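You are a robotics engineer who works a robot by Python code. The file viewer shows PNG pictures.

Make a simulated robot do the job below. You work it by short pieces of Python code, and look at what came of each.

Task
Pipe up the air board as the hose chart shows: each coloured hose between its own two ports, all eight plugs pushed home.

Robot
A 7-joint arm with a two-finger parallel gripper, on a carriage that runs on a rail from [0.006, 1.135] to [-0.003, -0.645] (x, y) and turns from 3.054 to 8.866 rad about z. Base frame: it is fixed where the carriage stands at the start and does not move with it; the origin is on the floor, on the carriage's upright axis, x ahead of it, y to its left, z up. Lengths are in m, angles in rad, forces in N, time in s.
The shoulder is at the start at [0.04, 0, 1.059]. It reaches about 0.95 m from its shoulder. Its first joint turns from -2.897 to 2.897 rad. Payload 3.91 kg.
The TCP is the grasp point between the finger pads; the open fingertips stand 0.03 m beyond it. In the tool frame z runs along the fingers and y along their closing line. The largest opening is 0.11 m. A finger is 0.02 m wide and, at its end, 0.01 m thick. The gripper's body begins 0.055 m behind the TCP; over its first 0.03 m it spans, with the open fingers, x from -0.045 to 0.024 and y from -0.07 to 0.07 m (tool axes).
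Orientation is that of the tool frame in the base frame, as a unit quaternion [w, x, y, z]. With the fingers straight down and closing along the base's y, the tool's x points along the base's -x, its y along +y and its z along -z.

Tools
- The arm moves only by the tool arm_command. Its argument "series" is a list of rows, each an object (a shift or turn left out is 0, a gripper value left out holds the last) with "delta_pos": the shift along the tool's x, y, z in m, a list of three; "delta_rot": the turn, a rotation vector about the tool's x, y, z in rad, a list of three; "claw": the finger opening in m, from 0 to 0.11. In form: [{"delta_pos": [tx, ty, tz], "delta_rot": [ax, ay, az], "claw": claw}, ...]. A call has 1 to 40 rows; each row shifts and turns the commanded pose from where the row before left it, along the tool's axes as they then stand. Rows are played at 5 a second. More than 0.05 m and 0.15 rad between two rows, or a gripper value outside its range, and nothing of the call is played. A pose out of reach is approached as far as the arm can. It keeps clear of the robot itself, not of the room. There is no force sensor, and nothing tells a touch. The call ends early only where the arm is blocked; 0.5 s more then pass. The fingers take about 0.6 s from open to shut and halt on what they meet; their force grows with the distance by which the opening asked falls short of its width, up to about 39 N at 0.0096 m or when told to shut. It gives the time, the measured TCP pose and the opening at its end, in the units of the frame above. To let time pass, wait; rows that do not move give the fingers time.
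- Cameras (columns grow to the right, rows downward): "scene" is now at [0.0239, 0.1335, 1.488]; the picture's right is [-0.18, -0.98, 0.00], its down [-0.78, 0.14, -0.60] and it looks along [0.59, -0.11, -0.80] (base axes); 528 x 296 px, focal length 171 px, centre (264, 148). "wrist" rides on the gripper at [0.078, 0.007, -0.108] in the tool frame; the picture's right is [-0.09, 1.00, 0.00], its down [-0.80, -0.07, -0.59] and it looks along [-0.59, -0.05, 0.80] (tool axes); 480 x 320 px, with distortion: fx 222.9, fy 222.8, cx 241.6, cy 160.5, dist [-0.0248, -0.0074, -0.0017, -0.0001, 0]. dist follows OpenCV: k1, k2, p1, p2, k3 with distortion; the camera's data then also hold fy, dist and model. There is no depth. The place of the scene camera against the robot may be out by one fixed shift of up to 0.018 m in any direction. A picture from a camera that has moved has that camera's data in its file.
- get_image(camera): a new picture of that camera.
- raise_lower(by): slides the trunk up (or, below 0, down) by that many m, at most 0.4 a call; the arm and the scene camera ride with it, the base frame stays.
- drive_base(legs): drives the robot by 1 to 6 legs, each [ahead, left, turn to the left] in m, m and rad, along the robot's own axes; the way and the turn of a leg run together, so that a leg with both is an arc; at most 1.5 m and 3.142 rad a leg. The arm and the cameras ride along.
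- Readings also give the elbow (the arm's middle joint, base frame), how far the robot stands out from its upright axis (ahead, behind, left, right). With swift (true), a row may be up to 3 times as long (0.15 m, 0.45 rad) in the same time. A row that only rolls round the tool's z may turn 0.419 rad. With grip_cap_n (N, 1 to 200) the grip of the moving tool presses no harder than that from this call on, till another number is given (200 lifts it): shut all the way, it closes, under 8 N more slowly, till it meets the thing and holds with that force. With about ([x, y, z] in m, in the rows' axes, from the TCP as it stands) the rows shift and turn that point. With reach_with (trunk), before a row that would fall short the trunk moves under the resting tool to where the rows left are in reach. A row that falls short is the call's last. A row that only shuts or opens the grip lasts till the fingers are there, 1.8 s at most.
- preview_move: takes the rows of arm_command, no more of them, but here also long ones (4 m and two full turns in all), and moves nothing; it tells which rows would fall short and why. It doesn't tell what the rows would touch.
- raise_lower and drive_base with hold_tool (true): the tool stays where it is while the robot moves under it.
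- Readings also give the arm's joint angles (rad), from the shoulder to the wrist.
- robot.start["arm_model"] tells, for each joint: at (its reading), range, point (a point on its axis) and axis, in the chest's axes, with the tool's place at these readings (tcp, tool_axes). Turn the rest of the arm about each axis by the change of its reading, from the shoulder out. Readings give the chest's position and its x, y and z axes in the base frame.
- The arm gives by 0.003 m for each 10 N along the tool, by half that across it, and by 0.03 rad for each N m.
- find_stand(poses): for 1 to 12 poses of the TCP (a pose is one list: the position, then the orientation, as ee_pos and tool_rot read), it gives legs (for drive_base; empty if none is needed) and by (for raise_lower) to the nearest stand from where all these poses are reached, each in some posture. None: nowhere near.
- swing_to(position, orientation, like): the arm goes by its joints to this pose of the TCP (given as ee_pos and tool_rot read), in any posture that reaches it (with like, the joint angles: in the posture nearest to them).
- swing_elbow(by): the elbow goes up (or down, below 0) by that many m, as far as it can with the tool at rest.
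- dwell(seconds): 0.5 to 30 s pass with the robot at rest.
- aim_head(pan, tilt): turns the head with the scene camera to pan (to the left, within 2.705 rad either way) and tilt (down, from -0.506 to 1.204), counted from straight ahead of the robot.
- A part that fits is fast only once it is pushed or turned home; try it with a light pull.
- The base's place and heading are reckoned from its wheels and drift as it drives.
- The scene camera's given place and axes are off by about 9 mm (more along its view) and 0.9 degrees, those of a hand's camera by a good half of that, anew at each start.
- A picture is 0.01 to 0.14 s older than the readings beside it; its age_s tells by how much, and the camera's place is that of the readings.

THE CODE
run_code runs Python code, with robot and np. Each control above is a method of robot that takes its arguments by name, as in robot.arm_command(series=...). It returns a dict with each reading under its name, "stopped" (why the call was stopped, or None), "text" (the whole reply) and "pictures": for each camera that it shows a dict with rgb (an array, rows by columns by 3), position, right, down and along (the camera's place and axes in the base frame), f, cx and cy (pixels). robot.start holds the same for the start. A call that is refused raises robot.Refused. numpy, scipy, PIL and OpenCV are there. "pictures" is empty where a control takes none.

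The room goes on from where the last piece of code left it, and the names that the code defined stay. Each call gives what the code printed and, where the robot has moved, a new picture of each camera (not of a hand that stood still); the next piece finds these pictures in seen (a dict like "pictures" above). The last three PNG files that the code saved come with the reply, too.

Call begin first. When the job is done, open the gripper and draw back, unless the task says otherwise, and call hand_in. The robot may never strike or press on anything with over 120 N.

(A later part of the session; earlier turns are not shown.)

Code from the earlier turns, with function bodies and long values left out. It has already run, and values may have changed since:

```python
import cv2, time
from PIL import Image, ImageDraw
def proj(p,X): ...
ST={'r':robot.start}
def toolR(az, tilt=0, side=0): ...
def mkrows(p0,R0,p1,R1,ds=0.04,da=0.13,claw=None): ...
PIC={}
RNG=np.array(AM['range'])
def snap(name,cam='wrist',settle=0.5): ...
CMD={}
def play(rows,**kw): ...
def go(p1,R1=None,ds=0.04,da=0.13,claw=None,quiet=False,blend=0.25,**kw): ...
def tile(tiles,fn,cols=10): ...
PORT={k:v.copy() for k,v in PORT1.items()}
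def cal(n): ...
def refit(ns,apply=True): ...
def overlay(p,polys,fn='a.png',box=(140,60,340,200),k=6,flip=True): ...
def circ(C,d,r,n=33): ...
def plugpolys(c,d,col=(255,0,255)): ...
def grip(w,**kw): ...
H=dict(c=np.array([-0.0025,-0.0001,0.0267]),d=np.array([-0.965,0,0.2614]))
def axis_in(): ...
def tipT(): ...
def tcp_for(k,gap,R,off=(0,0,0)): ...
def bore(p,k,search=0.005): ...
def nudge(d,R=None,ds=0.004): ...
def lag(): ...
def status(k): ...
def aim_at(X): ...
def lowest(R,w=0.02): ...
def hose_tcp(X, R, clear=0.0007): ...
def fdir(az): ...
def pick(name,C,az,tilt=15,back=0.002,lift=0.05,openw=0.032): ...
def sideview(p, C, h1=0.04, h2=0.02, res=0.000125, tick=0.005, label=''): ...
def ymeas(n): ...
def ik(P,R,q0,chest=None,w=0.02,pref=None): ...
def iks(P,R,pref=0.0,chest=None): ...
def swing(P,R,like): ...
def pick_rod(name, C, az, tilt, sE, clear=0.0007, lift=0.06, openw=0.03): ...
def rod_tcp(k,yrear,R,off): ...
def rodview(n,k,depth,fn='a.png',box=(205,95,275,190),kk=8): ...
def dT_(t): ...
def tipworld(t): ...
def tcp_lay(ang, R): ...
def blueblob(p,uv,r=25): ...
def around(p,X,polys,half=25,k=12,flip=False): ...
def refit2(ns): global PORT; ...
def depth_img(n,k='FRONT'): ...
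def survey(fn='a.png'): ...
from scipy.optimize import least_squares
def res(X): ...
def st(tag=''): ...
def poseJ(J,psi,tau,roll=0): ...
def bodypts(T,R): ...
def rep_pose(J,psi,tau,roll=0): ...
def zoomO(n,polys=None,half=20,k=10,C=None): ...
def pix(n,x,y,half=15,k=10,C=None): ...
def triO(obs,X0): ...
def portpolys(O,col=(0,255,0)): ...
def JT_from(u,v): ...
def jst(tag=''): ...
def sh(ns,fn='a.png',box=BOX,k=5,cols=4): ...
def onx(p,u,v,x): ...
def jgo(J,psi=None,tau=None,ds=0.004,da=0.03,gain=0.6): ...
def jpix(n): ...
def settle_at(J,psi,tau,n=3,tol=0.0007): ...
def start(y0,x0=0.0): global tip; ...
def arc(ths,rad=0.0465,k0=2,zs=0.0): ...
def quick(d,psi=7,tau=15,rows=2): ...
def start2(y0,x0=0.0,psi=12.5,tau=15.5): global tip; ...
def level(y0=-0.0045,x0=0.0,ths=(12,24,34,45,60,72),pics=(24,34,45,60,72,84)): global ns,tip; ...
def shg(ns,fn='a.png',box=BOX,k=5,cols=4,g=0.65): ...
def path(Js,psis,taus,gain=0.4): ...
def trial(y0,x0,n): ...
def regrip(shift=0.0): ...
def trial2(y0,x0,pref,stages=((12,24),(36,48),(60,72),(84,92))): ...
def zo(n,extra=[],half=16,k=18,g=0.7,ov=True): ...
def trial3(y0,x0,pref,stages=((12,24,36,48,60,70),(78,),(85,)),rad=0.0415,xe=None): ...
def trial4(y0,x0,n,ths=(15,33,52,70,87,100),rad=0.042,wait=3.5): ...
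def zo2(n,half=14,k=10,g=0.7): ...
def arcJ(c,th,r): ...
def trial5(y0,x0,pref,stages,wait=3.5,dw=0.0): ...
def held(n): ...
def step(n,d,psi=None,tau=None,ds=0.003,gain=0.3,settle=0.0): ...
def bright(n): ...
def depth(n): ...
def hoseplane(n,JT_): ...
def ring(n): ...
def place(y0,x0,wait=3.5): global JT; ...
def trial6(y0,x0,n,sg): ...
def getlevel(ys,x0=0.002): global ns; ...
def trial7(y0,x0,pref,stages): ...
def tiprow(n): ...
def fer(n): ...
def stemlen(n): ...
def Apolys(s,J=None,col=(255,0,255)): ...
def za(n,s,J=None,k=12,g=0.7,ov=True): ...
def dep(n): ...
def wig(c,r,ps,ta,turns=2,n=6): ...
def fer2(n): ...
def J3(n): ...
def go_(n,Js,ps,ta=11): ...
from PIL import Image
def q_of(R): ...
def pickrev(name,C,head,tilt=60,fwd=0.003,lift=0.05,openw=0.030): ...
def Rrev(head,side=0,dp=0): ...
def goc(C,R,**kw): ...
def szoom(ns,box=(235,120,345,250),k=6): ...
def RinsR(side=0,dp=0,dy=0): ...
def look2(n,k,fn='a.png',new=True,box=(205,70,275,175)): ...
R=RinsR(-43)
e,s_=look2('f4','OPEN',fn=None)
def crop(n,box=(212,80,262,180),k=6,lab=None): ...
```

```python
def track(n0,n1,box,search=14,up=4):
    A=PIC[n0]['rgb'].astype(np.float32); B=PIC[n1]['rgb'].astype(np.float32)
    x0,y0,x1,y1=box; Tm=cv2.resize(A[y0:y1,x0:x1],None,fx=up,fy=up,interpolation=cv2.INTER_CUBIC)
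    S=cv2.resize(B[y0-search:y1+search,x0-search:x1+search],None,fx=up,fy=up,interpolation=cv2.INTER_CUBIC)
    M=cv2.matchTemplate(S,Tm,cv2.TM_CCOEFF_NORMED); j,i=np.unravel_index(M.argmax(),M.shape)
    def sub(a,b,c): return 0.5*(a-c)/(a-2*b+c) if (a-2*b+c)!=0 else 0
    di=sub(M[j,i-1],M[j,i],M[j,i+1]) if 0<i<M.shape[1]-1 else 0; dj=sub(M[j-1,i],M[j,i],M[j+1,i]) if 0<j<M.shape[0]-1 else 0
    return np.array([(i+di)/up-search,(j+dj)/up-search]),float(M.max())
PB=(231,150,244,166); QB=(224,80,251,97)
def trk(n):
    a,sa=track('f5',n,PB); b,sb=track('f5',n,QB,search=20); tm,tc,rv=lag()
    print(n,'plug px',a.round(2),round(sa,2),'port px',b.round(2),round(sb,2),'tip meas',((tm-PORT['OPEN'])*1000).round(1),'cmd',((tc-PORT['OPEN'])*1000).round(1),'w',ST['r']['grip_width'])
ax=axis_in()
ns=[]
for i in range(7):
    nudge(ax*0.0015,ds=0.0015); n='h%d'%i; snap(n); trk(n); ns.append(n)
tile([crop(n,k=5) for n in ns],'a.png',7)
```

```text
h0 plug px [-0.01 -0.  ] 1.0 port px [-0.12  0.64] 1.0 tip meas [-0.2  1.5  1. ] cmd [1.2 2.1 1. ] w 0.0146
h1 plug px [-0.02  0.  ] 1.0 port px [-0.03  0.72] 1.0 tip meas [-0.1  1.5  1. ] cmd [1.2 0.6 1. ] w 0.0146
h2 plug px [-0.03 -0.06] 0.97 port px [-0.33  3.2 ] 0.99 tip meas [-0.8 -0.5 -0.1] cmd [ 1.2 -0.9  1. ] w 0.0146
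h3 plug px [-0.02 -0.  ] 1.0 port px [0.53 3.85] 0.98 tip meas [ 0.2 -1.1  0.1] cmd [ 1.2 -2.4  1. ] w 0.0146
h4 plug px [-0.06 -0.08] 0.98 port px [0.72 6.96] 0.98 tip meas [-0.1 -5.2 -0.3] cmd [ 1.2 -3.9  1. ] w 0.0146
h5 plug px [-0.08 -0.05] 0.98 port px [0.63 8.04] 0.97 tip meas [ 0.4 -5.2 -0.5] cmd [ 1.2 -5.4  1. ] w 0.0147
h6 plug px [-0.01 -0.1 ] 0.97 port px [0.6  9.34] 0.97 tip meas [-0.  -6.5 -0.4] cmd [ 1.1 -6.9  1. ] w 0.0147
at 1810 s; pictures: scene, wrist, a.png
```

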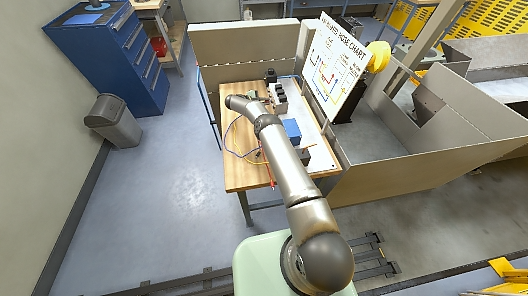

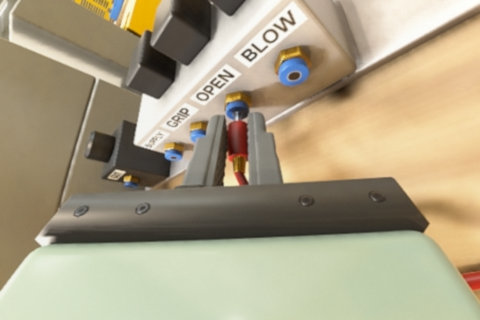

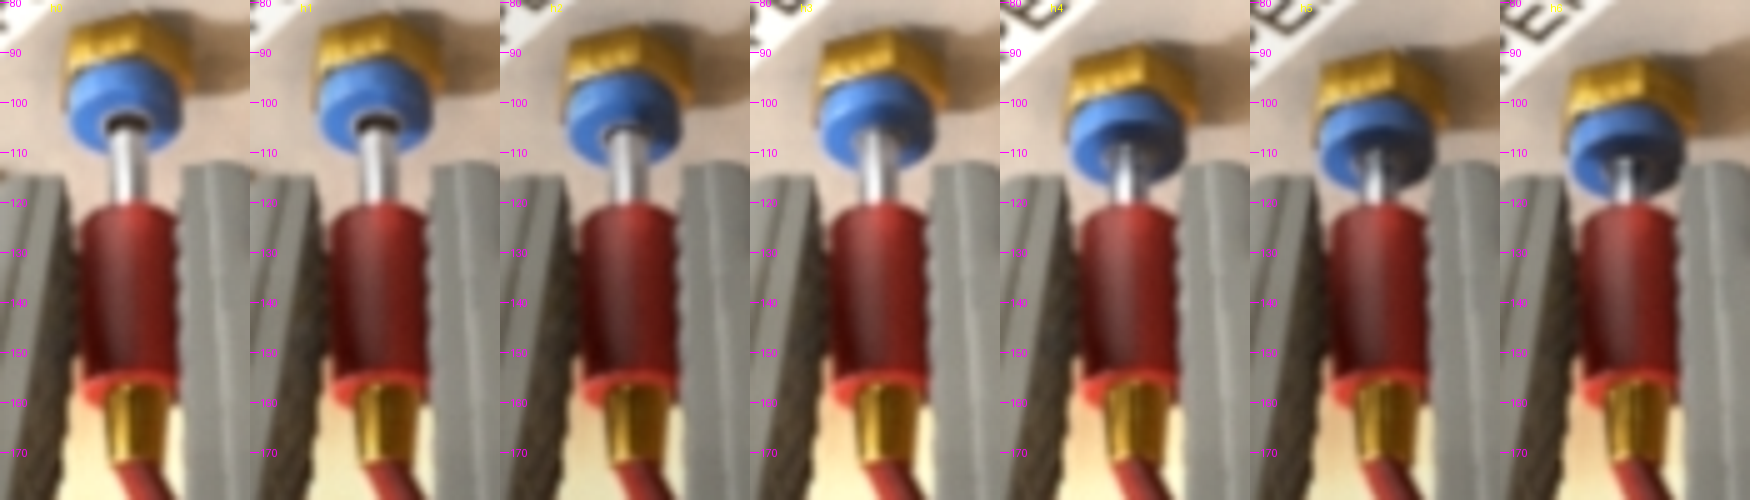

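```python
ns=[]
for i in range(7,12):
    nudge(ax*0.0012,ds=0.0015); n='h%d'%i; snap(n); trk(n); ns.append(n)
    if track('f5',n,PB)[0][1]>2.0: break
tile([crop(n,k=5) for n in ns],'a.png',7)
```

```text
h7 plug px [ 0.   -0.01] 0.97 port px [ 0.33 10.12] 0.97 tip meas [ 0.1 -7.1 -1.1] cmd [ 1.1 -8.1  1. ] w 0.0147
h8 plug px [0.01 0.05] 0.98 port px [ 0.44 10.83] 0.97 tip meas [ 0.3 -7.5 -0.3] cmd [ 1.1 -9.3  1. ] w 0.0147
h9 plug px [-0.17  1.98] 0.95 port px [ 0.72 13.58] 0.96 tip meas [ -0.2 -10.1   0.3] cmd [  1.1 -10.5   1. ] w 0.0144
h10 plug px [-0.18  2.03] 0.95 port px [ 0.76 13.68] 0.96 tip meas [ -0.1 -10.1   0.3] cmd [  1.1 -11.7   1. ] w 0.0144
at 1818 s; pictures: scene, wrist, a.png
```

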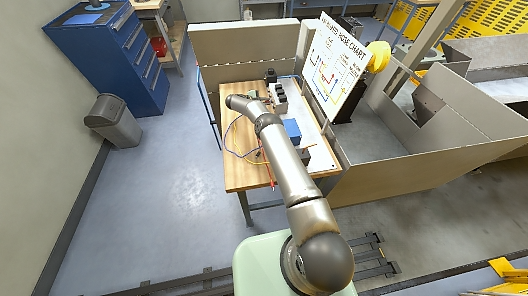

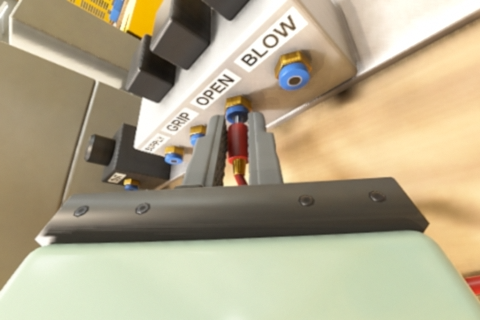

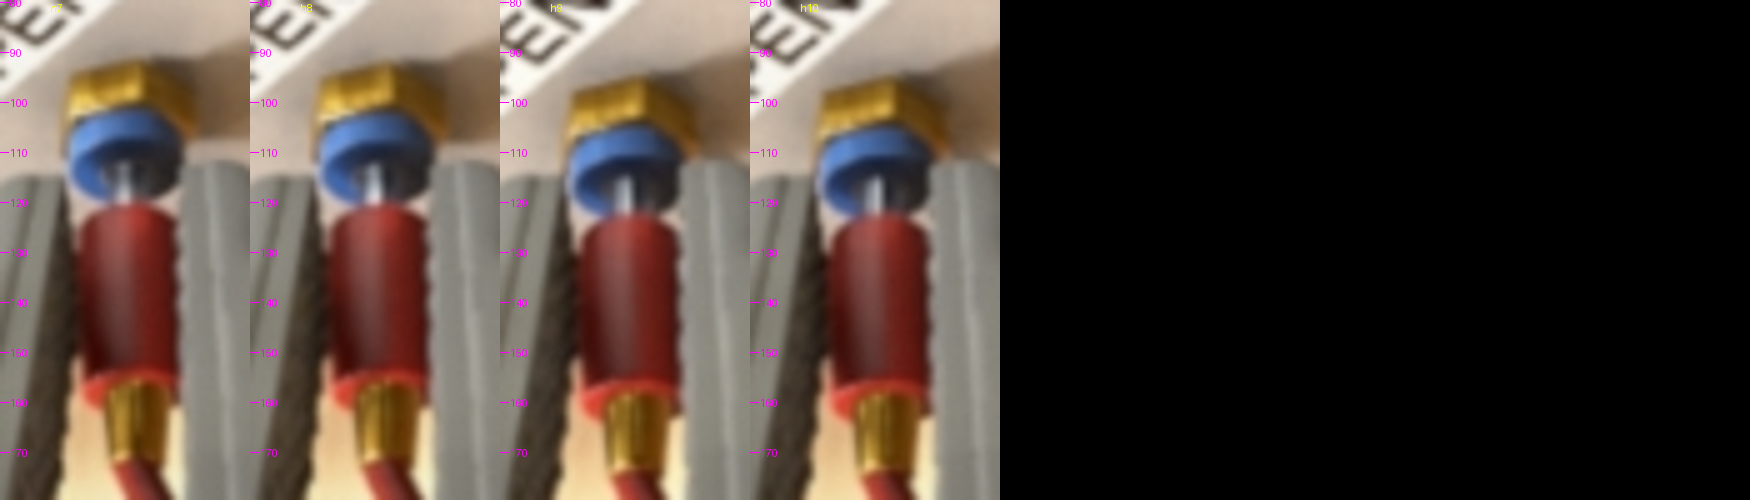

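```python
nudge(-ax*0.0016,ds=0.0015); snap('h11'); trk('h11')
grip(0.024); snap('h12',settle=1.0); trk('h12'); snap('h13',settle=3.0); trk('h13')
tile([crop(n,k=6) for n in ('h11','h12','h13')],'a.png',7)
```

```text
h11 plug px [-0.17  2.05] 0.95 port px [ 0.89 13.7 ] 0.96 tip meas [-0.3 -9.7 -0.1] cmd [  1.1 -10.1   1. ] w 0.0144
h12 plug px [ 8.49 10.33] 0.67 port px [ 3.04 14.87] 0.93 tip meas [  1.  -11.7   1.2] cmd [  1.1 -10.1   1. ] w 0.0237
h13 plug px [ 8.52 10.43] 0.68 port px [ 2.9  14.89] 0.93 tip meas [  1.  -11.7   1.2] cmd [  1.1 -10.1   1. ] w 0.0237
at 1824 s; pictures: scene, wrist
```

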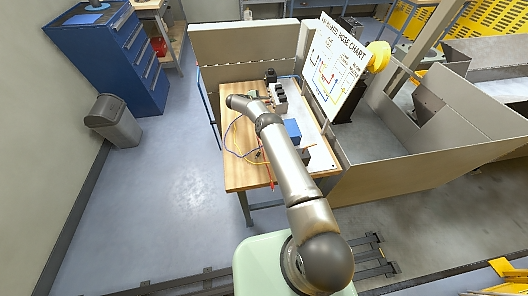

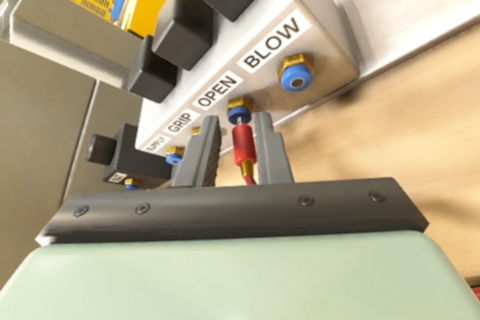

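```python
tile([crop(n,box=(205,85,275,190),k=8) for n in ('h11','h12','h13')],'c.png',3)
```

```text
at 1824 s; pictures: c.png
```

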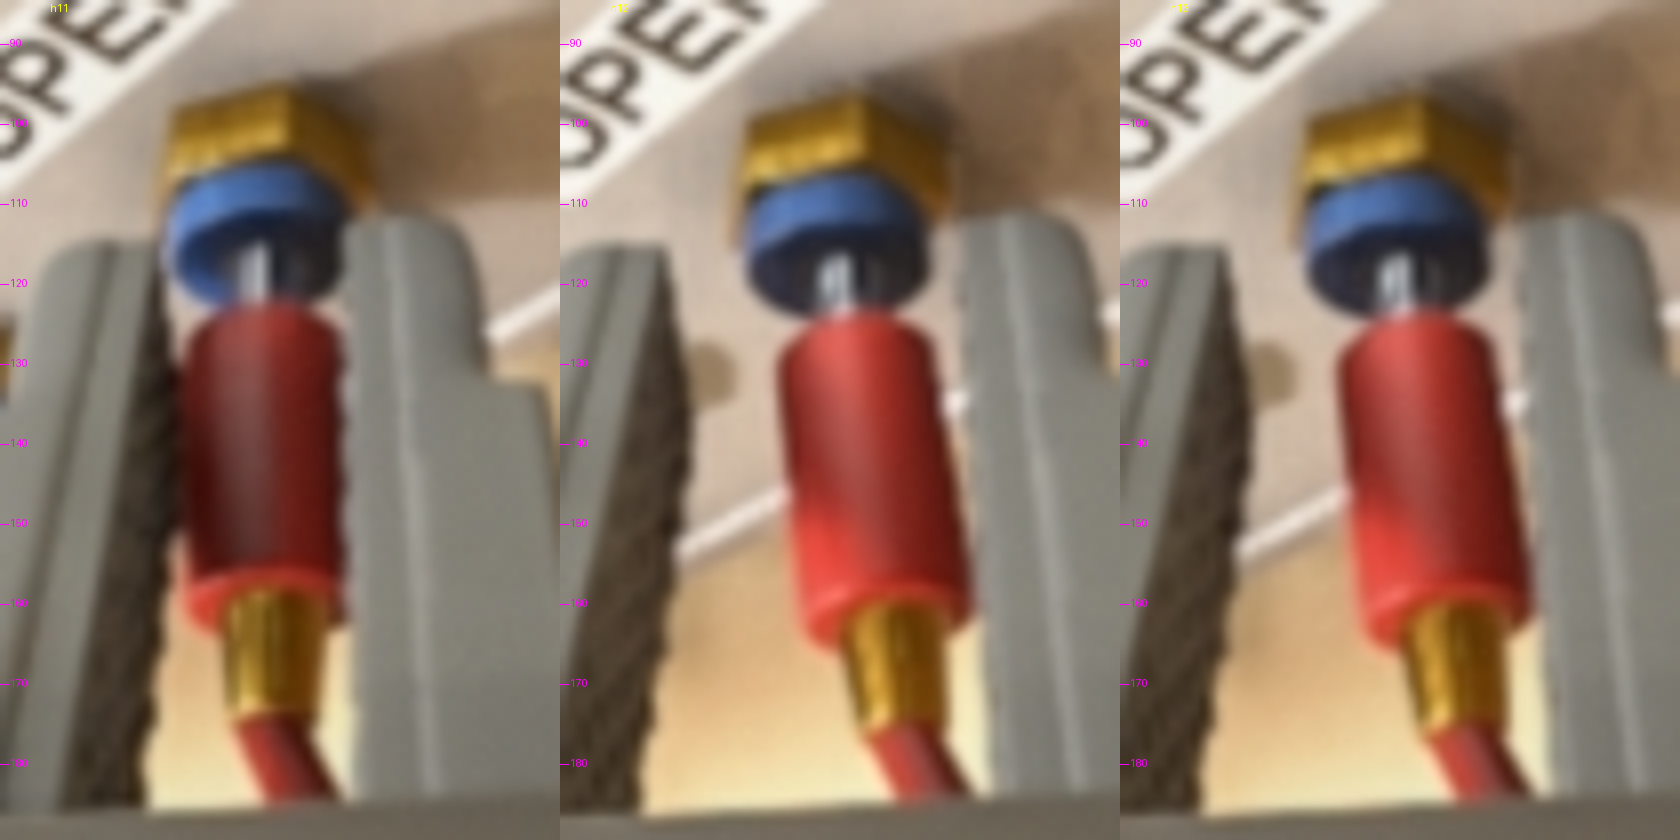

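```python
grip(0.04); snap('i0',settle=1.5)
nudge(-R[:,2]*0.03,ds=0.006); snap('i1',settle=1.5)
nudge(-R[:,2]*0.03,ds=0.01); grip(0.07); snap('i2',settle=1.5)
tile([crop(n,box=(190,50,300,190),k=5) for n in ('i0','i1','i2')],'c.png',3)
```

```text
at 1833 s; pictures: scene, wrist, c.png
```

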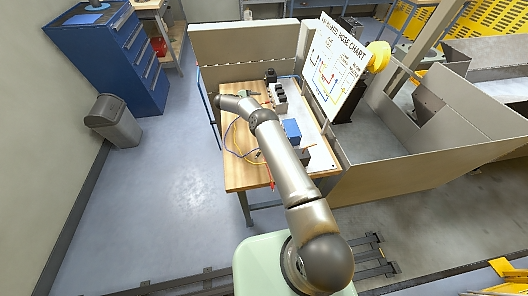

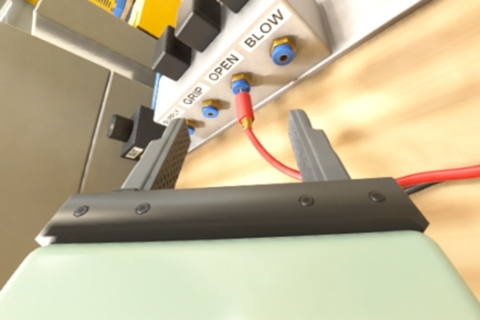

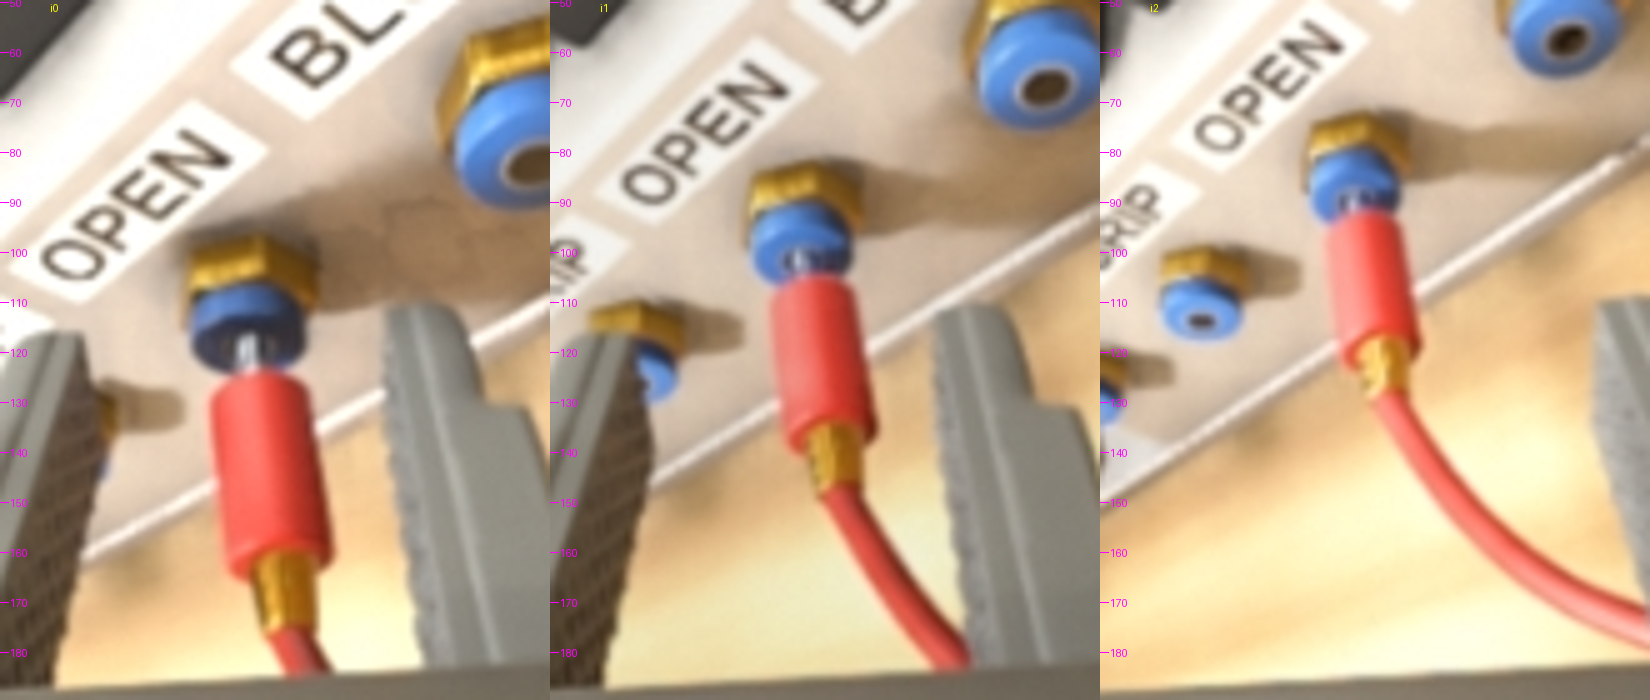

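```python
go([0.74,-0.02,0.93],toolR(130,-55),ds=0.02,da=0.1,claw=0.09,quiet=True); snap('j0')
go([0.70,-0.07,0.94],toolR(170,-55),ds=0.02,da=0.1,quiet=True); snap('j1')
tile([Image.fromarray(PIC[n]['rgb']).crop((100,20,380,200)).resize((840,540),Image.BICUBIC) for n in ('j0','j1')],'c.png',2)
print(ST['r']['joint angles'])
```

```text
[0.461, 0.766, 0.656, 1.894, 0.777, -0.623, 2.211]
at 1838 s; pictures: scene, wrist, c.png
```

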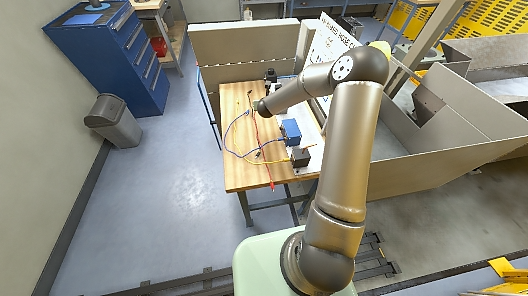

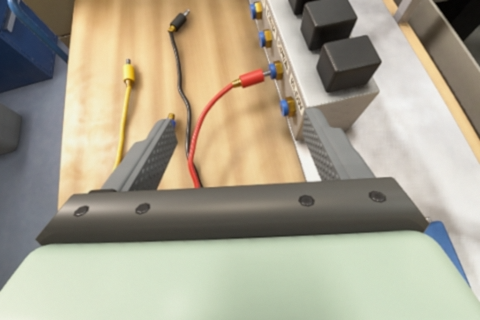

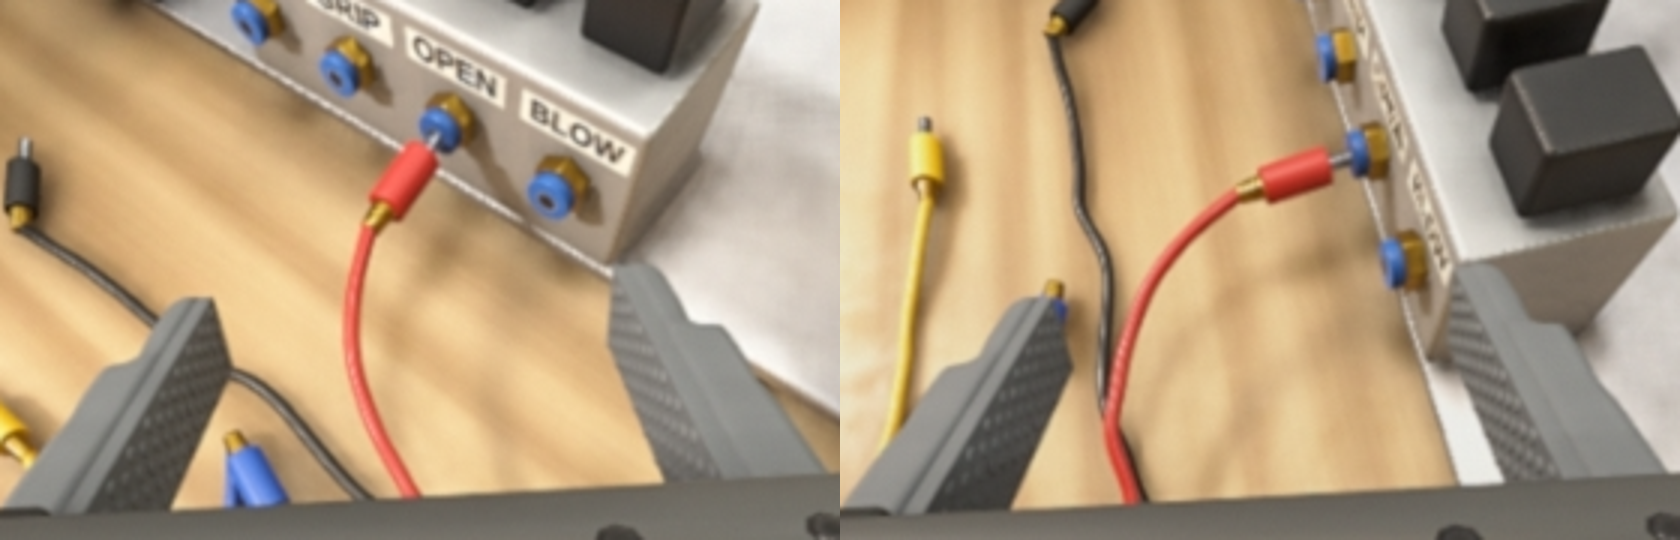

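```python
from scipy.ndimage import distance_transform_edt, map_coordinates, gaussian_filter
def redness(rgb):
    a=rgb.astype(float); return np.clip((a[...,0]-a[...,1]*1.0)/(a[...,0]+1)-0.33,0,1)
def pts_from(n,guess):
    # refine a polyline (pixels) onto the ridge of the red hose
    m=gaussian_filter(redness(PIC[n]['rgb']),1.0); g=np.array(guess,float)
    s=np.r_[0,np.cumsum(np.linalg.norm(np.diff(g,axis=0),axis=1))]; ss=np.arange(0,s[-1],2.0)
    P=np.c_[np.interp(ss,s,g[:,0]),np.interp(ss,s,g[:,1])]; Tn=np.gradient(P,axis=0); Tn/=np.linalg.norm(Tn,axis=1)[:,None]; N=np.c_[-Tn[:,1],Tn[:,0]]
    o=np.arange(-6,6.01,0.25); out=[]
    for p_,n_ in zip(P,N):
        v=map_coordinates(m,[p_[1]+o*n_[1],p_[0]+o*n_[0]],order=1); v=np.clip(v-0.4*v.max(),0,None)
        out.append(p_+n_*(v*o).sum()/max(v.sum(),1e-9))
    return np.array(out)
G={'j0':[(100+x/3,20+y/3) for x,y in[(368,232),(355,290),(350,350),(372,420),(410,488)]],
   'j1':[(100+(x-840)/3,20+y/3) for x,y in[(1236,196),(1190,232),(1150,280),(1122,350),(1112,420),(1130,495)]],
   'i2':[(190+(x-1100)/5,50+y/5) for x,y in[(1388,405),(1430,480),(1490,555),(1560,605),(1640,635)]]}
C2={n:pts_from(n,g) for n,g in G.items()}; CP={n:cal(n) for n in G}
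def dist_poly(u,Pl):
    A=Pl[:-1];B=Pl[1:]; d=B-A; t=np.clip(((u-A)*d).sum(1)/(d*d).sum(1),0,1); return np.linalg.norm(A+t[:,None]*d-u,axis=1).min()
def chain(x,L=0.012):
    P=[x[:3]]
    for a,b in x[3:].reshape(-1,2): P.append(P[-1]+L*np.array([np.cos(a)*np.cos(b),np.sin(a)*np.cos(b),np.sin(b)]))
    return np.array(P)
nseg=10
def res(x):
    P=chain(x); o=[]
    for n in G:
        uv=proj(CP[n],P); o+=list(uv[0]-C2[n][0])
        for i,u in enumerate(uv[1:]):
            if n=='i2' and i>3: continue
            o.append(dist_poly(u,C2[n]))
    a=x[3:].reshape(-1,2); return np.r_[o,np.diff(a,2,axis=0).ravel()*8]
x0=np.r_[0.813,-0.083,0.846,np.c_[np.radians(np.linspace(115,185,nseg)),np.full(nseg,-0.3)].ravel()]
rr=least_squares(res,x0); P=chain(rr.x); print(rr.cost); print((P*1000).round(1)); print(np.degrees(rr.x[3:].reshape(-1,2)).round(0).T)
HP=P
```

```text
37.52896463345317
[[814.2 -80.9 848.7]
 [809.9 -69.9 846.8]
 [803.9 -59.5 846.1]
 [796.4 -50.2 846.5]
 [787.7 -42.  847.8]
 [778.3 -34.7 849.2]
 [768.4 -27.9 848.4]
 [760.2 -22.5 841.5]
 [760.2 -22.6 829.5]
 [770.6 -27.1 825.7]
 [777.1 -30.2 835.3]]
[[ 111.  120.  129.  137.  143.  145.  147.  152.  156.  155.]
 [  -9.   -4.    2.    7.    7.   -4.  -35.  -90. -161. -234.]]
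at 1838 s; pictures: none, as the robot has not moved
```

```python
Rg=toolR(140,-65); X=np.array([0.787,-0.042,0.847])
Tg=X-Rg@np.array([0,0,0.03])
go(Tg+[0,0,0.05]-Rg[:,2]*0.02,Rg,ds=0.02,da=0.1,claw=0.04,quiet=True); snap('j2')
go(Tg+[0,0,0.022]-Rg[:,2]*0.01,Rg,ds=0.01,quiet=True); snap('j3')
tile([overlay(cal(n),[(HP[:7],(0,255,0))]+[([p_],(255,255,0)) for p_ in HP[:7]],None,box=(180,40,320,190),k=6,flip=False) for n in ('j2','j3')],'c.png',2)
print(ST['r']['joint angles'])
```

```text
[0.073, 1.093, 0.55, 1.44, 1.11, -1.175, 2.251]
at 1843 s; pictures: scene, wrist, c.png
```

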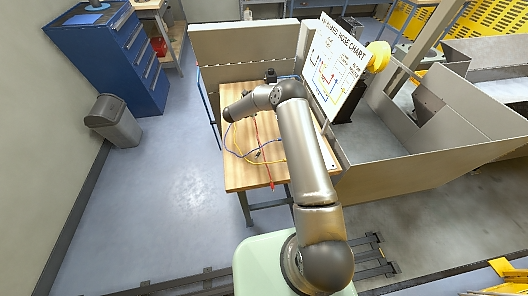

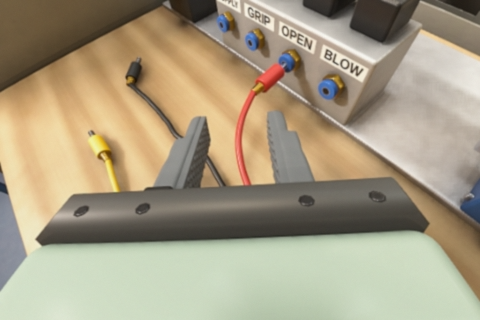

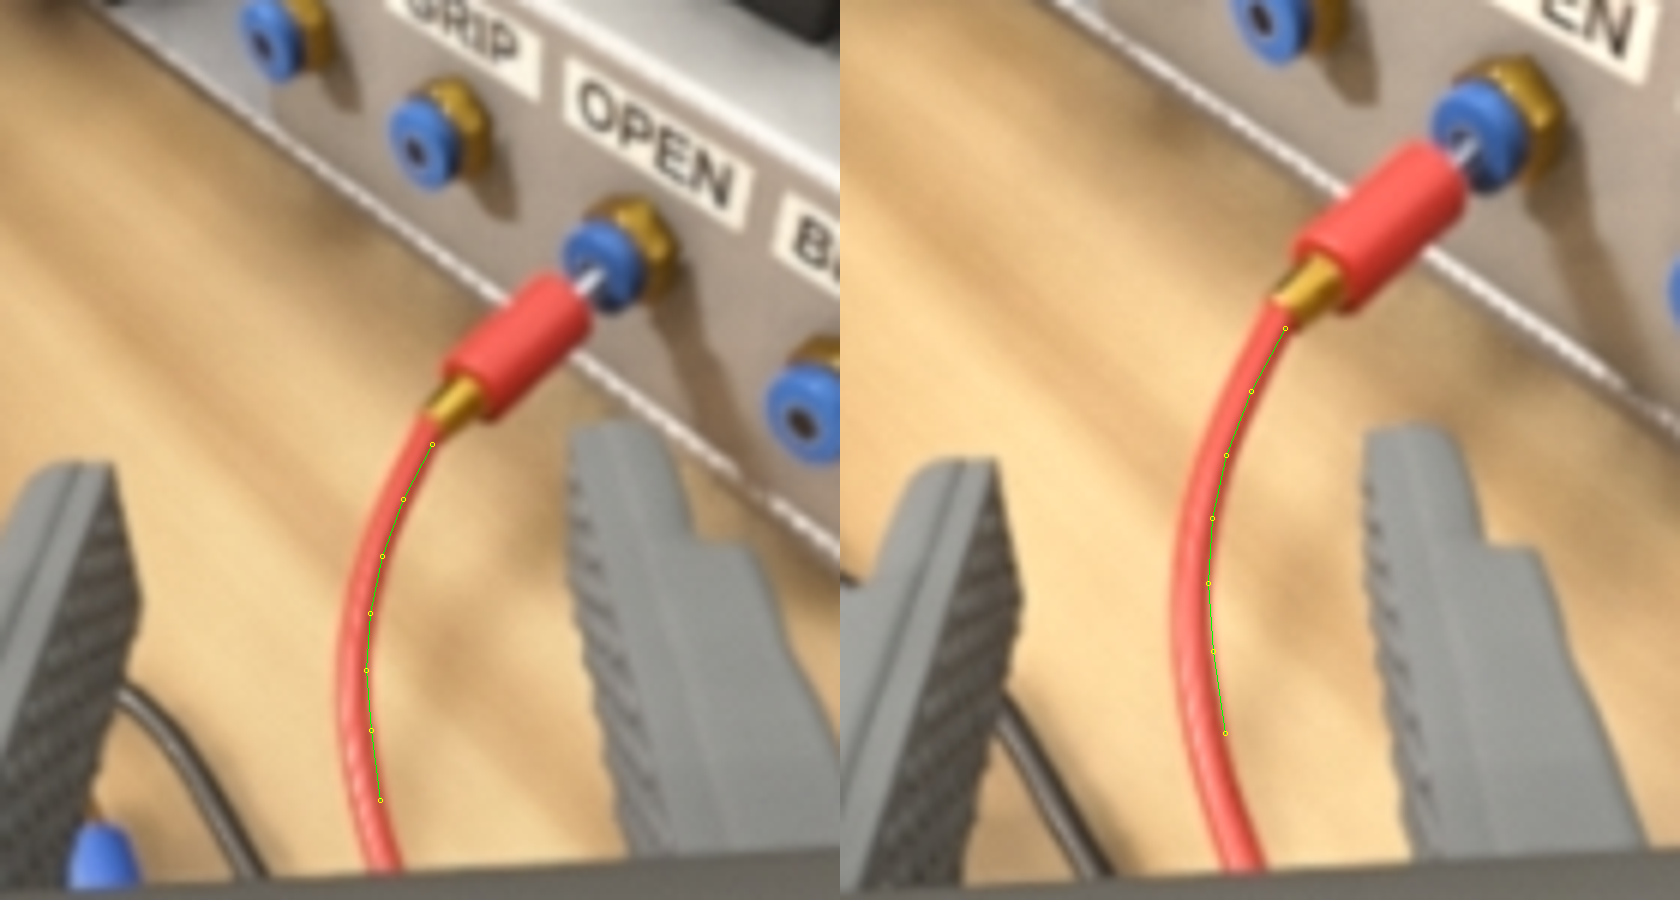

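```python
G['j2']=[(180+x/6,40+y/6) for x,y in[(432,420),(385,510),(356,620),(352,740),(382,860)]]
G['j3']=[(180+(x-840)/6,40+y/6) for x,y in[(1280,305),(1225,410),(1192,540),(1190,660),(1245,860)]]
C2={n:pts_from(n,g) for n,g in G.items()}; CP={n:cal(n) for n in G}
names=list(G)
def chain2(x,L=0.006,n=22):
    s=(np.arange(n)+0.5)*L/0.1; a=np.polyval(x[3:7],s); b=np.polyval(x[7:10],s)
    return x[:3]+np.r_[np.zeros((1,3)),np.cumsum(L*np.c_[np.cos(a)*np.cos(b),np.sin(a)*np.cos(b),np.sin(b)],axis=0)]
def res(x):
    P=chain2(x); o=[]
    for k,n in enumerate(names):
        sh_=x[10+2*k:12+2*k]; uv=proj(CP[n],P)+sh_; o+=list((uv[0]-C2[n][0])*0.7)+list(sh_/1.2)
        o+=[dist_poly(u,uv) for u in C2[n][1:36:2]]
    return np.r_[o,x[3]*2,x[7]*2]
x0=np.r_[0.814,-0.082,0.847,0,0,1.0,1.9,0,-0.1,-0.1,np.zeros(2*len(names))]
rr=least_squares(res,x0); P=chain2(rr.x); print(rr.cost,rr.x[10:].round(1)); print((P[::2]*1000).round(1)); HP=P
dP=np.diff(P,axis=0); print(np.degrees(np.arctan2(dP[:,1],dP[:,0])).round(0)); print(np.degrees(np.arcsin(dP[:,2]/0.006)).round(0))
```

```text
4.984855560755532 [-0.2  0.2 -0.7 -0.2  1.7 -0.7 -0.4 -1.  -0.6 -0.4]
[[814.4 -81.6 850. ]
 [810.4 -70.5 848. ]
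 [804.9 -60.  846. ]
 [798.  -50.3 844. ]
 [789.9 -41.8 842.1]
 [780.6 -34.4 840.2]
 [770.4 -28.4 838.3]
 [759.5 -23.8 836.3]
 [748.1 -20.6 834.3]
 [736.4 -18.9 832.2]
 [724.6 -18.6 830. ]
 [712.9 -19.6 827.7]]
[ 108.  112.  116.  120.  123.  127.  131.  136.  140.  143.  147.  151.  155.  159.  163.  166.  170.  173.  177. -180. -177. -174.]
[-10. -10. -10.  -9.  -9.  -9.  -9.  -9.  -9.  -9.  -9.  -9.  -9. -10. -10. -10. -10. -10. -10. -11. -11. -11.]
at 1843 s; pictures: none, as the robot has not moved
```

```python
Rg=toolR(145,-70); X=HP[8].copy()
Tg=X-Rg@np.array([0.002,0,0.03])
go(Tg+[0,0,0.012],Rg,ds=0.008,da=0.05,claw=0.022,quiet=True); go(Tg,Rg,ds=0.004); snap('k0')
tile([overlay(cal(n),[(HP[:13],(0,255,0))],None,box=(195,50,305,190),k=6,flip=False) for n in ('k0',)],'c.png',2)
```

```text
go err mm [0.4 1.  0.6] deg [0.12 0.07 0.27]
at 1846 s; pictures: scene, wrist, c.png
```

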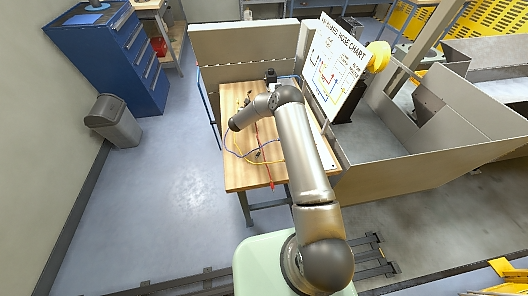

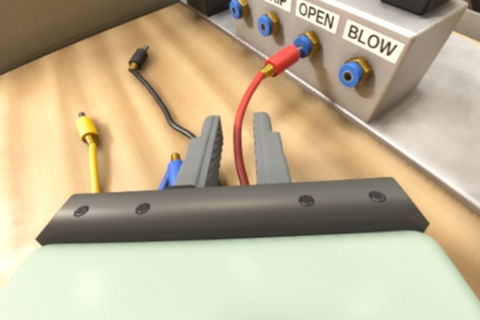

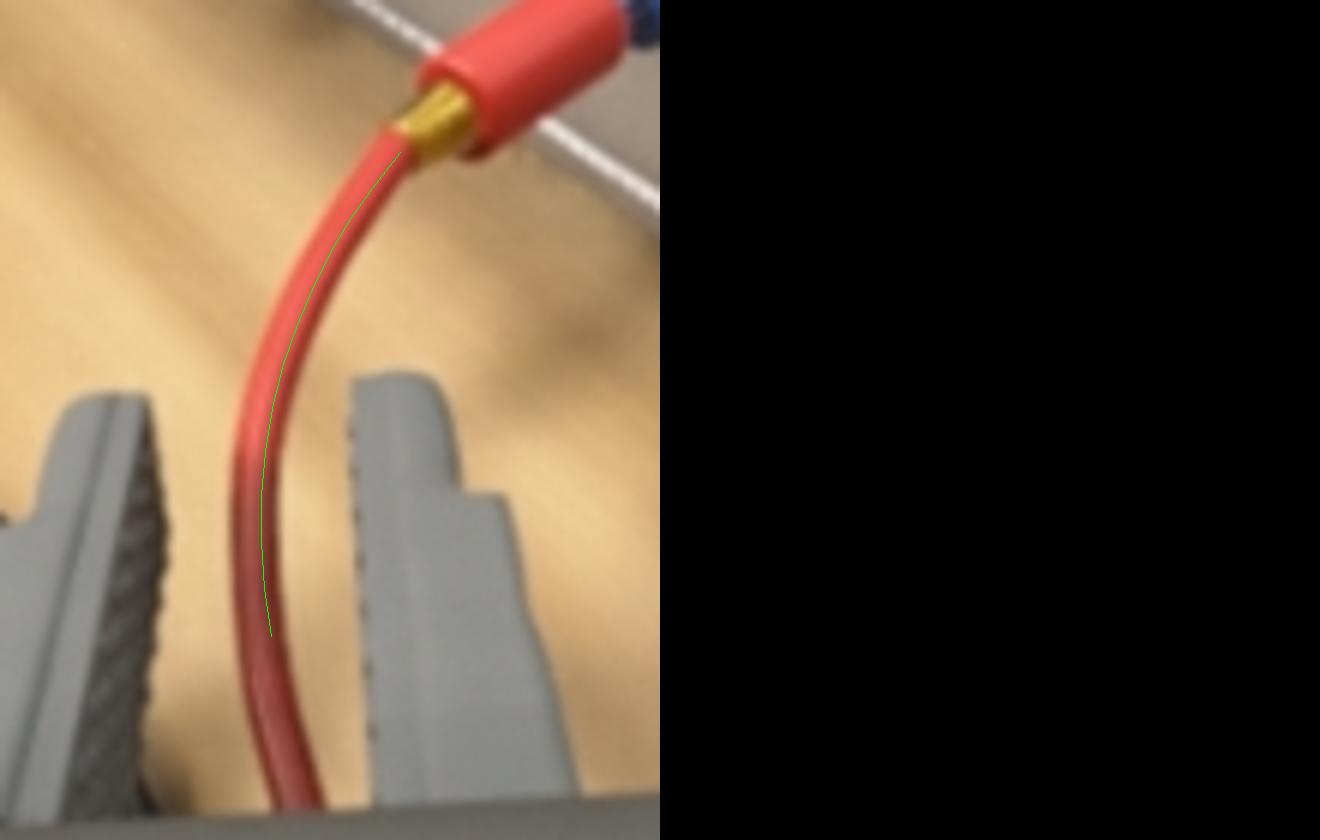

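```python
grip(0.0,grip_cap_n=200); p=cal(snap('k1')); st()
J0r=HP[0].copy(); JTr=p['Rt'].T@(J0r-p['t']); print(JTr)
def goJ(J,psi,tau=20,ds=0.004,da=0.04):
    R=toolR(180-psi,-(90-tau)); T=np.array(J)-R@JTr; ok=play(mkrows(CMD['p'],CMD['R'],T,R,ds,da))
    if ok: CMD['p']=T; CMD['R']=R
    return ok
J=J0r.copy()
goJ(J+[0.002,0,0],25); snap('k2'); goJ(J+[0.003,0,0],15); snap('k3')
tile([crop(n,box=(205,20,325,130),k=5) for n in ('k1','k2','k3')],'c.png',3)
```

```text
p [ 0.7668 -0.0237  0.8516] lag mm [0.5 1.2 0.9] rot [ 0.01  0.06 -0.3 ] w 0.0053
[0.0232 0.0199 0.0684]
at 1853 s; pictures: scene, wrist, c.png
```

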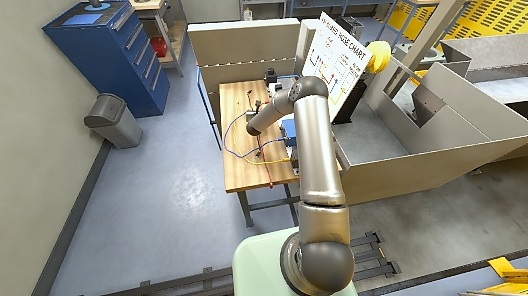

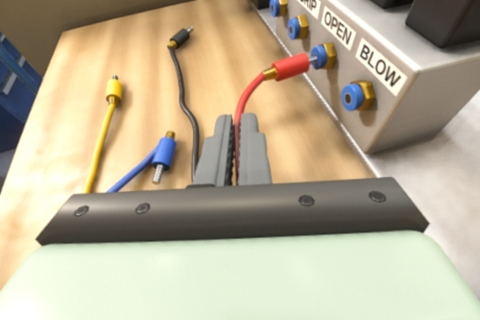

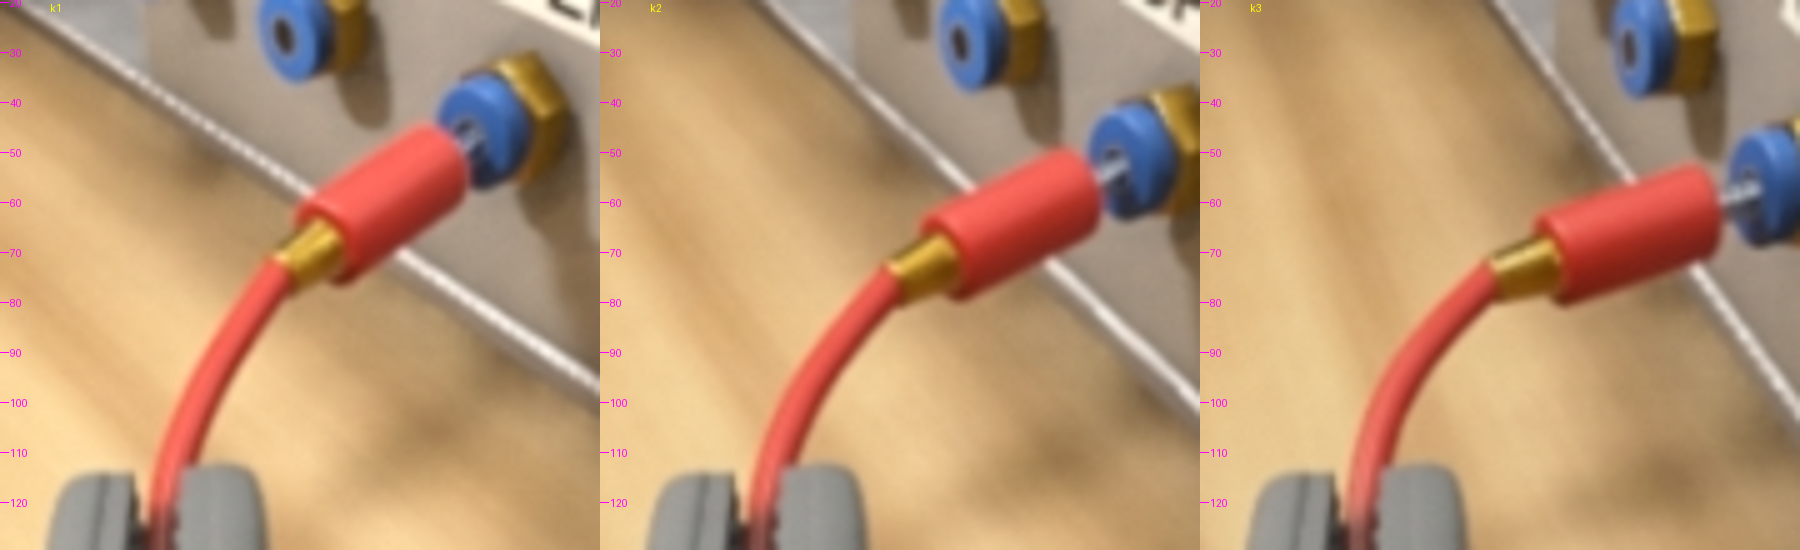

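```python
from scipy.optimize import minimize
def hullmask(p,P,box,ss=4):
    uv=(proj(p,P)-np.array(box[:2])+0.5)*ss-0.5
    m=np.zeros(((box[3]-box[1])*ss,(box[2]-box[0])*ss),np.uint8)
    cv2.fillConvexPoly(m,(cv2.convexHull(uv.astype(np.float32))[:,0]*16).round().astype(np.int32),255,cv2.LINE_AA,4)
    return m
def cyl(c0,c1,r0,r1=None):
    d=(c1-c0)/np.linalg.norm(c1-c0); return np.r_[circ(c0,d,r0),circ(c1,d,r0 if r1 is None else r1)]
def plugpose(M,x):
    a=axis_in(); e1=np.cross([0,0,1.],a); d=a-np.tan(np.radians(x[1]))*e1-np.tan(np.radians(x[2]))*np.array([0,0,1.]); d/=np.linalg.norm(d)
    piv=M+a*0.003; tip=piv+d*(x[0]/1000-0.003); return tip,d      # x[1]: rear toward +x, x[2]: rear up
def fitport(p,k):
    C=PORT[k] if isinstance(k,str) else k; a=axis_in(); u=proj(p,C)[0]; box=(int(u[0])-22,int(u[1])-22,int(u[0])+22,int(u[1])+22)
    im=p['rgb'][box[1]:box[3],box[0]:box[2]].astype(float); b=np.clip(((im[...,2]-im[...,0])/(im[...,2]+im[...,0]+20)-0.02)/0.2,0,1)
    r_,dn=p['right'],p['down']
    def f(x):
        M=C+(r_*x[0]+dn*x[1])/1000; m=hullmask(p,cyl(M,M+a*0.0065,0.0085),box); m=cv2.resize(cv2.GaussianBlur(m,(0,0),3),(44,44),interpolation=cv2.INTER_AREA)/255.
        return -(m*(b-0.35)).sum()
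    best=min(([i,j] for i in range(-4,5) for j in range(-4,5)),key=f)
    r=minimize(f,best,method='Nelder-Mead',options=dict(xatol=0.02,fatol=0.01,initial_simplex=np.array(best)+np.array([[0,0],[.7,0],[0,.7]])))
    return C+(r_*r.x[0]+dn*r.x[1])/1000
def fitplug(n,k,x0=(8,0,0),score=None,verbose=True):
    p=cal(n); M=fitport(p,k); tip,d=plugpose(M,x0); uv=proj(p,np.array([tip,tip-d*0.055]))
    box=tuple(int(v) for v in (uv[:,0].min()-22,max(0,uv[:,1].min()-25),uv[:,0].max()+22,uv[:,1].max()+25))
    S_=(score or (lambda im:np.clip(redness(im)/0.12,0,1)))(p['rgb'][box[1]:box[3],box[0]:box[2]])
    def f(x):
        tip,d=plugpose(M,x); m=hullmask(p,cyl(tip-d*0.016,tip-d*0.042,0.00735),box); m=cv2.resize(cv2.GaussianBlur(m,(0,0),3),S_.shape[::-1],interpolation=cv2.INTER_AREA)/255.
        return -(m*(S_-0.45)).sum()+0.01*(x[1]**2+x[2]**2)
    best=min(([dd,y_,y_*0] for dd in range(0,14,2) for y_ in range(-15,16,5)),key=f)
    r=minimize(f,best,method='Nelder-Mead',options=dict(xatol=0.02,fatol=0.01,initial_simplex=np.array(best)+np.array([[0,0,0],[1.,0,0],[0,2,0],[0,0,2]])))
    tip,d=plugpose(M,r.x); Jw=tip-d*0.052; Jt=p['Rt'].T@(Jw-p['t'])
    if verbose: print(n,'depth %.1f yaw %.1f pitch %.1f'%tuple(r.x),'J0 tool',(Jt*1000).round(1),'mouth',((M-(PORT[k] if isinstance(k,str) else k))*1000).round(1))
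    polys=[(circ(M,axis_in(),0.0085),(0,255,0))]+[(circ(tip-d*s,d,r_),(0,255,255)) for s,r_ in((0.016,0.00735),(0.042,0.00735),(0.052,0.004))]
    return r.x,p,polys
def fits(ns,k='OPEN',box=(215,30,345,120),kk=5,cols=3):
    ims=[]
    for n in ns:
        x,p,pl=fitplug(n,k); ims.append(overlay(p,pl,None,box=box,k=kk,flip=False))
    tile(ims,'c.png',cols)
fits(['k1','k2','k3'])
```

```text
k1 depth 6.5 yaw -9.4 pitch -1.5 J0 tool [24.  20.6 68.1] mouth [ 2.6 -0.3  1.6]
k2 depth 9.8 yaw 2.0 pitch -11.9 J0 tool [18.2 21.2 79. ] mouth [2.  0.6 1.1]
k3 depth 8.8 yaw 0.6 pitch -8.5 J0 tool [20.4 21.3 74.6] mouth [2.  1.7 1.1]
at 1853 s; pictures: c.png
```

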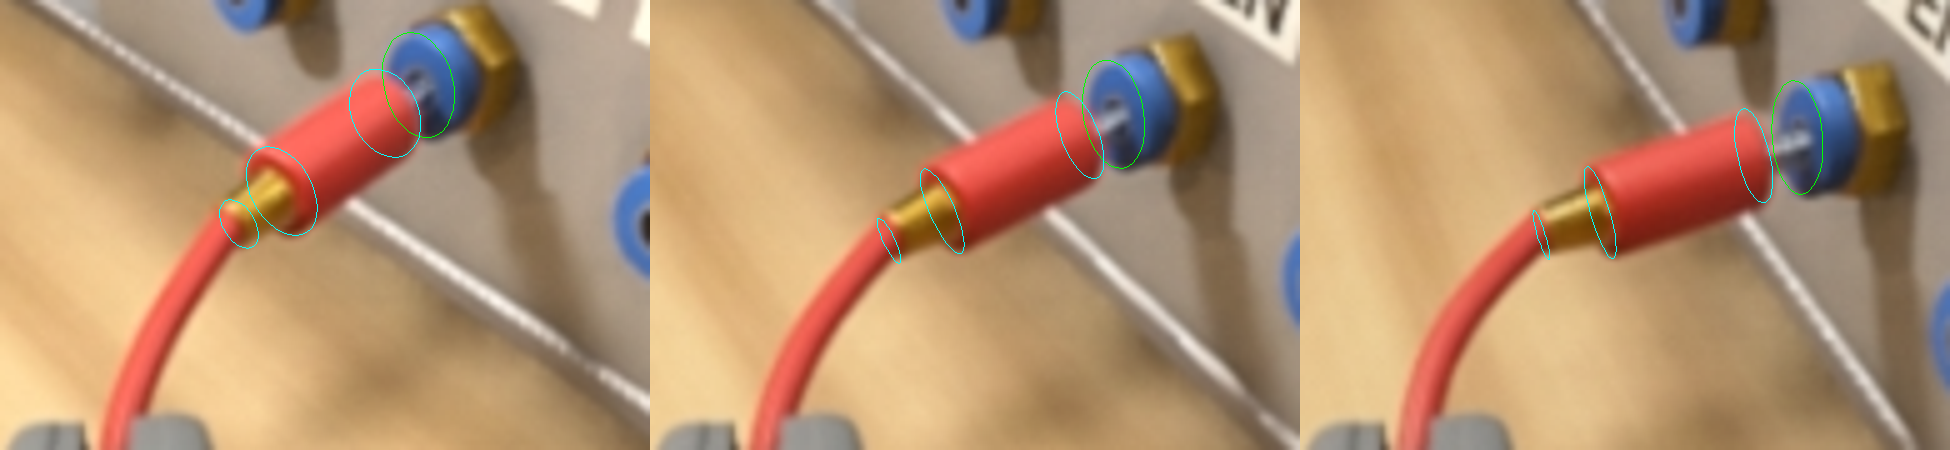

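```python
def fitplug2(n,k,JTn,lr,score=None):
    # as fitplug, with the rear end's distance from the camera tied to the held hose
    p=cal(n); M=fitport(p,k); tip,d=plugpose(M,(8,0,0)); uv=proj(p,np.array([tip,tip-d*0.055]))
    box=tuple(int(v) for v in (uv[:,0].min()-22,max(0,uv[:,1].min()-25),uv[:,0].max()+22,uv[:,1].max()+25))
    S_=(score or (lambda im:np.clip(redness(im)/0.12,0,1)))(p['rgb'][box[1]:box[3],box[0]:box[2]])
    def f(x):
        tip,d=plugpose(M,x); m=hullmask(p,cyl(tip-d*0.016,tip-d*0.042,0.00735),box); m=cv2.resize(cv2.GaussianBlur(m,(0,0),3),S_.shape[::-1],interpolation=cv2.INTER_AREA)/255.
        Jt=p['Rt'].T@(tip-d*0.052-p['t']); 
        return -(m*(S_-0.45)).sum()+2.0*((np.linalg.norm(Jt-JTn)-lr)*1000)**2
    best=min(([dd,y_,z_] for dd in range(0,13,3) for y_ in (-10,0,10) for z_ in (-8,0,8)),key=f)
    for it in range(2):
        r=minimize(f,best,method='Nelder-Mead',options=dict(xatol=0.02,fatol=0.01,initial_simplex=np.array(best)+np.array([[0,0,0],[1.,0,0],[0,2,0],[0,0,2]]))); best=r.x
    tip,d=plugpose(M,r.x); Jt=p['Rt'].T@(tip-d*0.052-p['t'])
    print(n,'depth %.1f yaw %.1f pitch %.1f'%tuple(r.x),'J0 tool',(Jt*1000).round(1))
    polys=[(circ(M,axis_in(),0.0085),(0,255,0))]+[(circ(tip-d*s,d,r_),(0,255,255)) for s,r_ in((0.016,0.00735),(0.042,0.00735),(0.052,0.004))]
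    return r.x,p,polys
EX=np.array([0.002,0,0.03]); LR=0.0485
def fits(ns,k='OPEN',box=(200,30,340,125),kk=3,cols=4):
    ims=[]; out=[]
    for n in ns:
        x,p,pl=fitplug2(n,k,EX,LR); ims.append(overlay(p,pl,None,box=box,k=kk,flip=False)); out.append(x)
    tile(ims,'c.png',cols); return out
fits(['k1','k2','k3'])
J=J0r+[0.005,0,-0.001]; ns=[]
for i,dy in enumerate((0,2,4)):
    goJ(J+[0,dy/1000,0],15); snap('l%d'%i); ns.append('l%d'%i)
fits(ns,kk=4)
```

```text
k1 depth 6.4 yaw -9.7 pitch -1.2 J0 tool [24.1 20.7 67.8]
k2 depth 7.2 yaw -7.7 pitch -3.0 J0 tool [21.7 21.6 68.6]
k3 depth 7.7 yaw -4.9 pitch -4.1 J0 tool [22.1 21.2 68.9]
l0 depth 7.8 yaw -1.3 pitch -4.5 J0 tool [22.7 20.  69.2]
l1 depth 7.6 yaw -3.7 pitch -4.0 J0 tool [22.3 22.8 68. ]
l2 depth 6.9 yaw -4.8 pitch -2.2 J0 tool [23.8 23.7 66.4]
at 1856 s; pictures: scene, wrist
```

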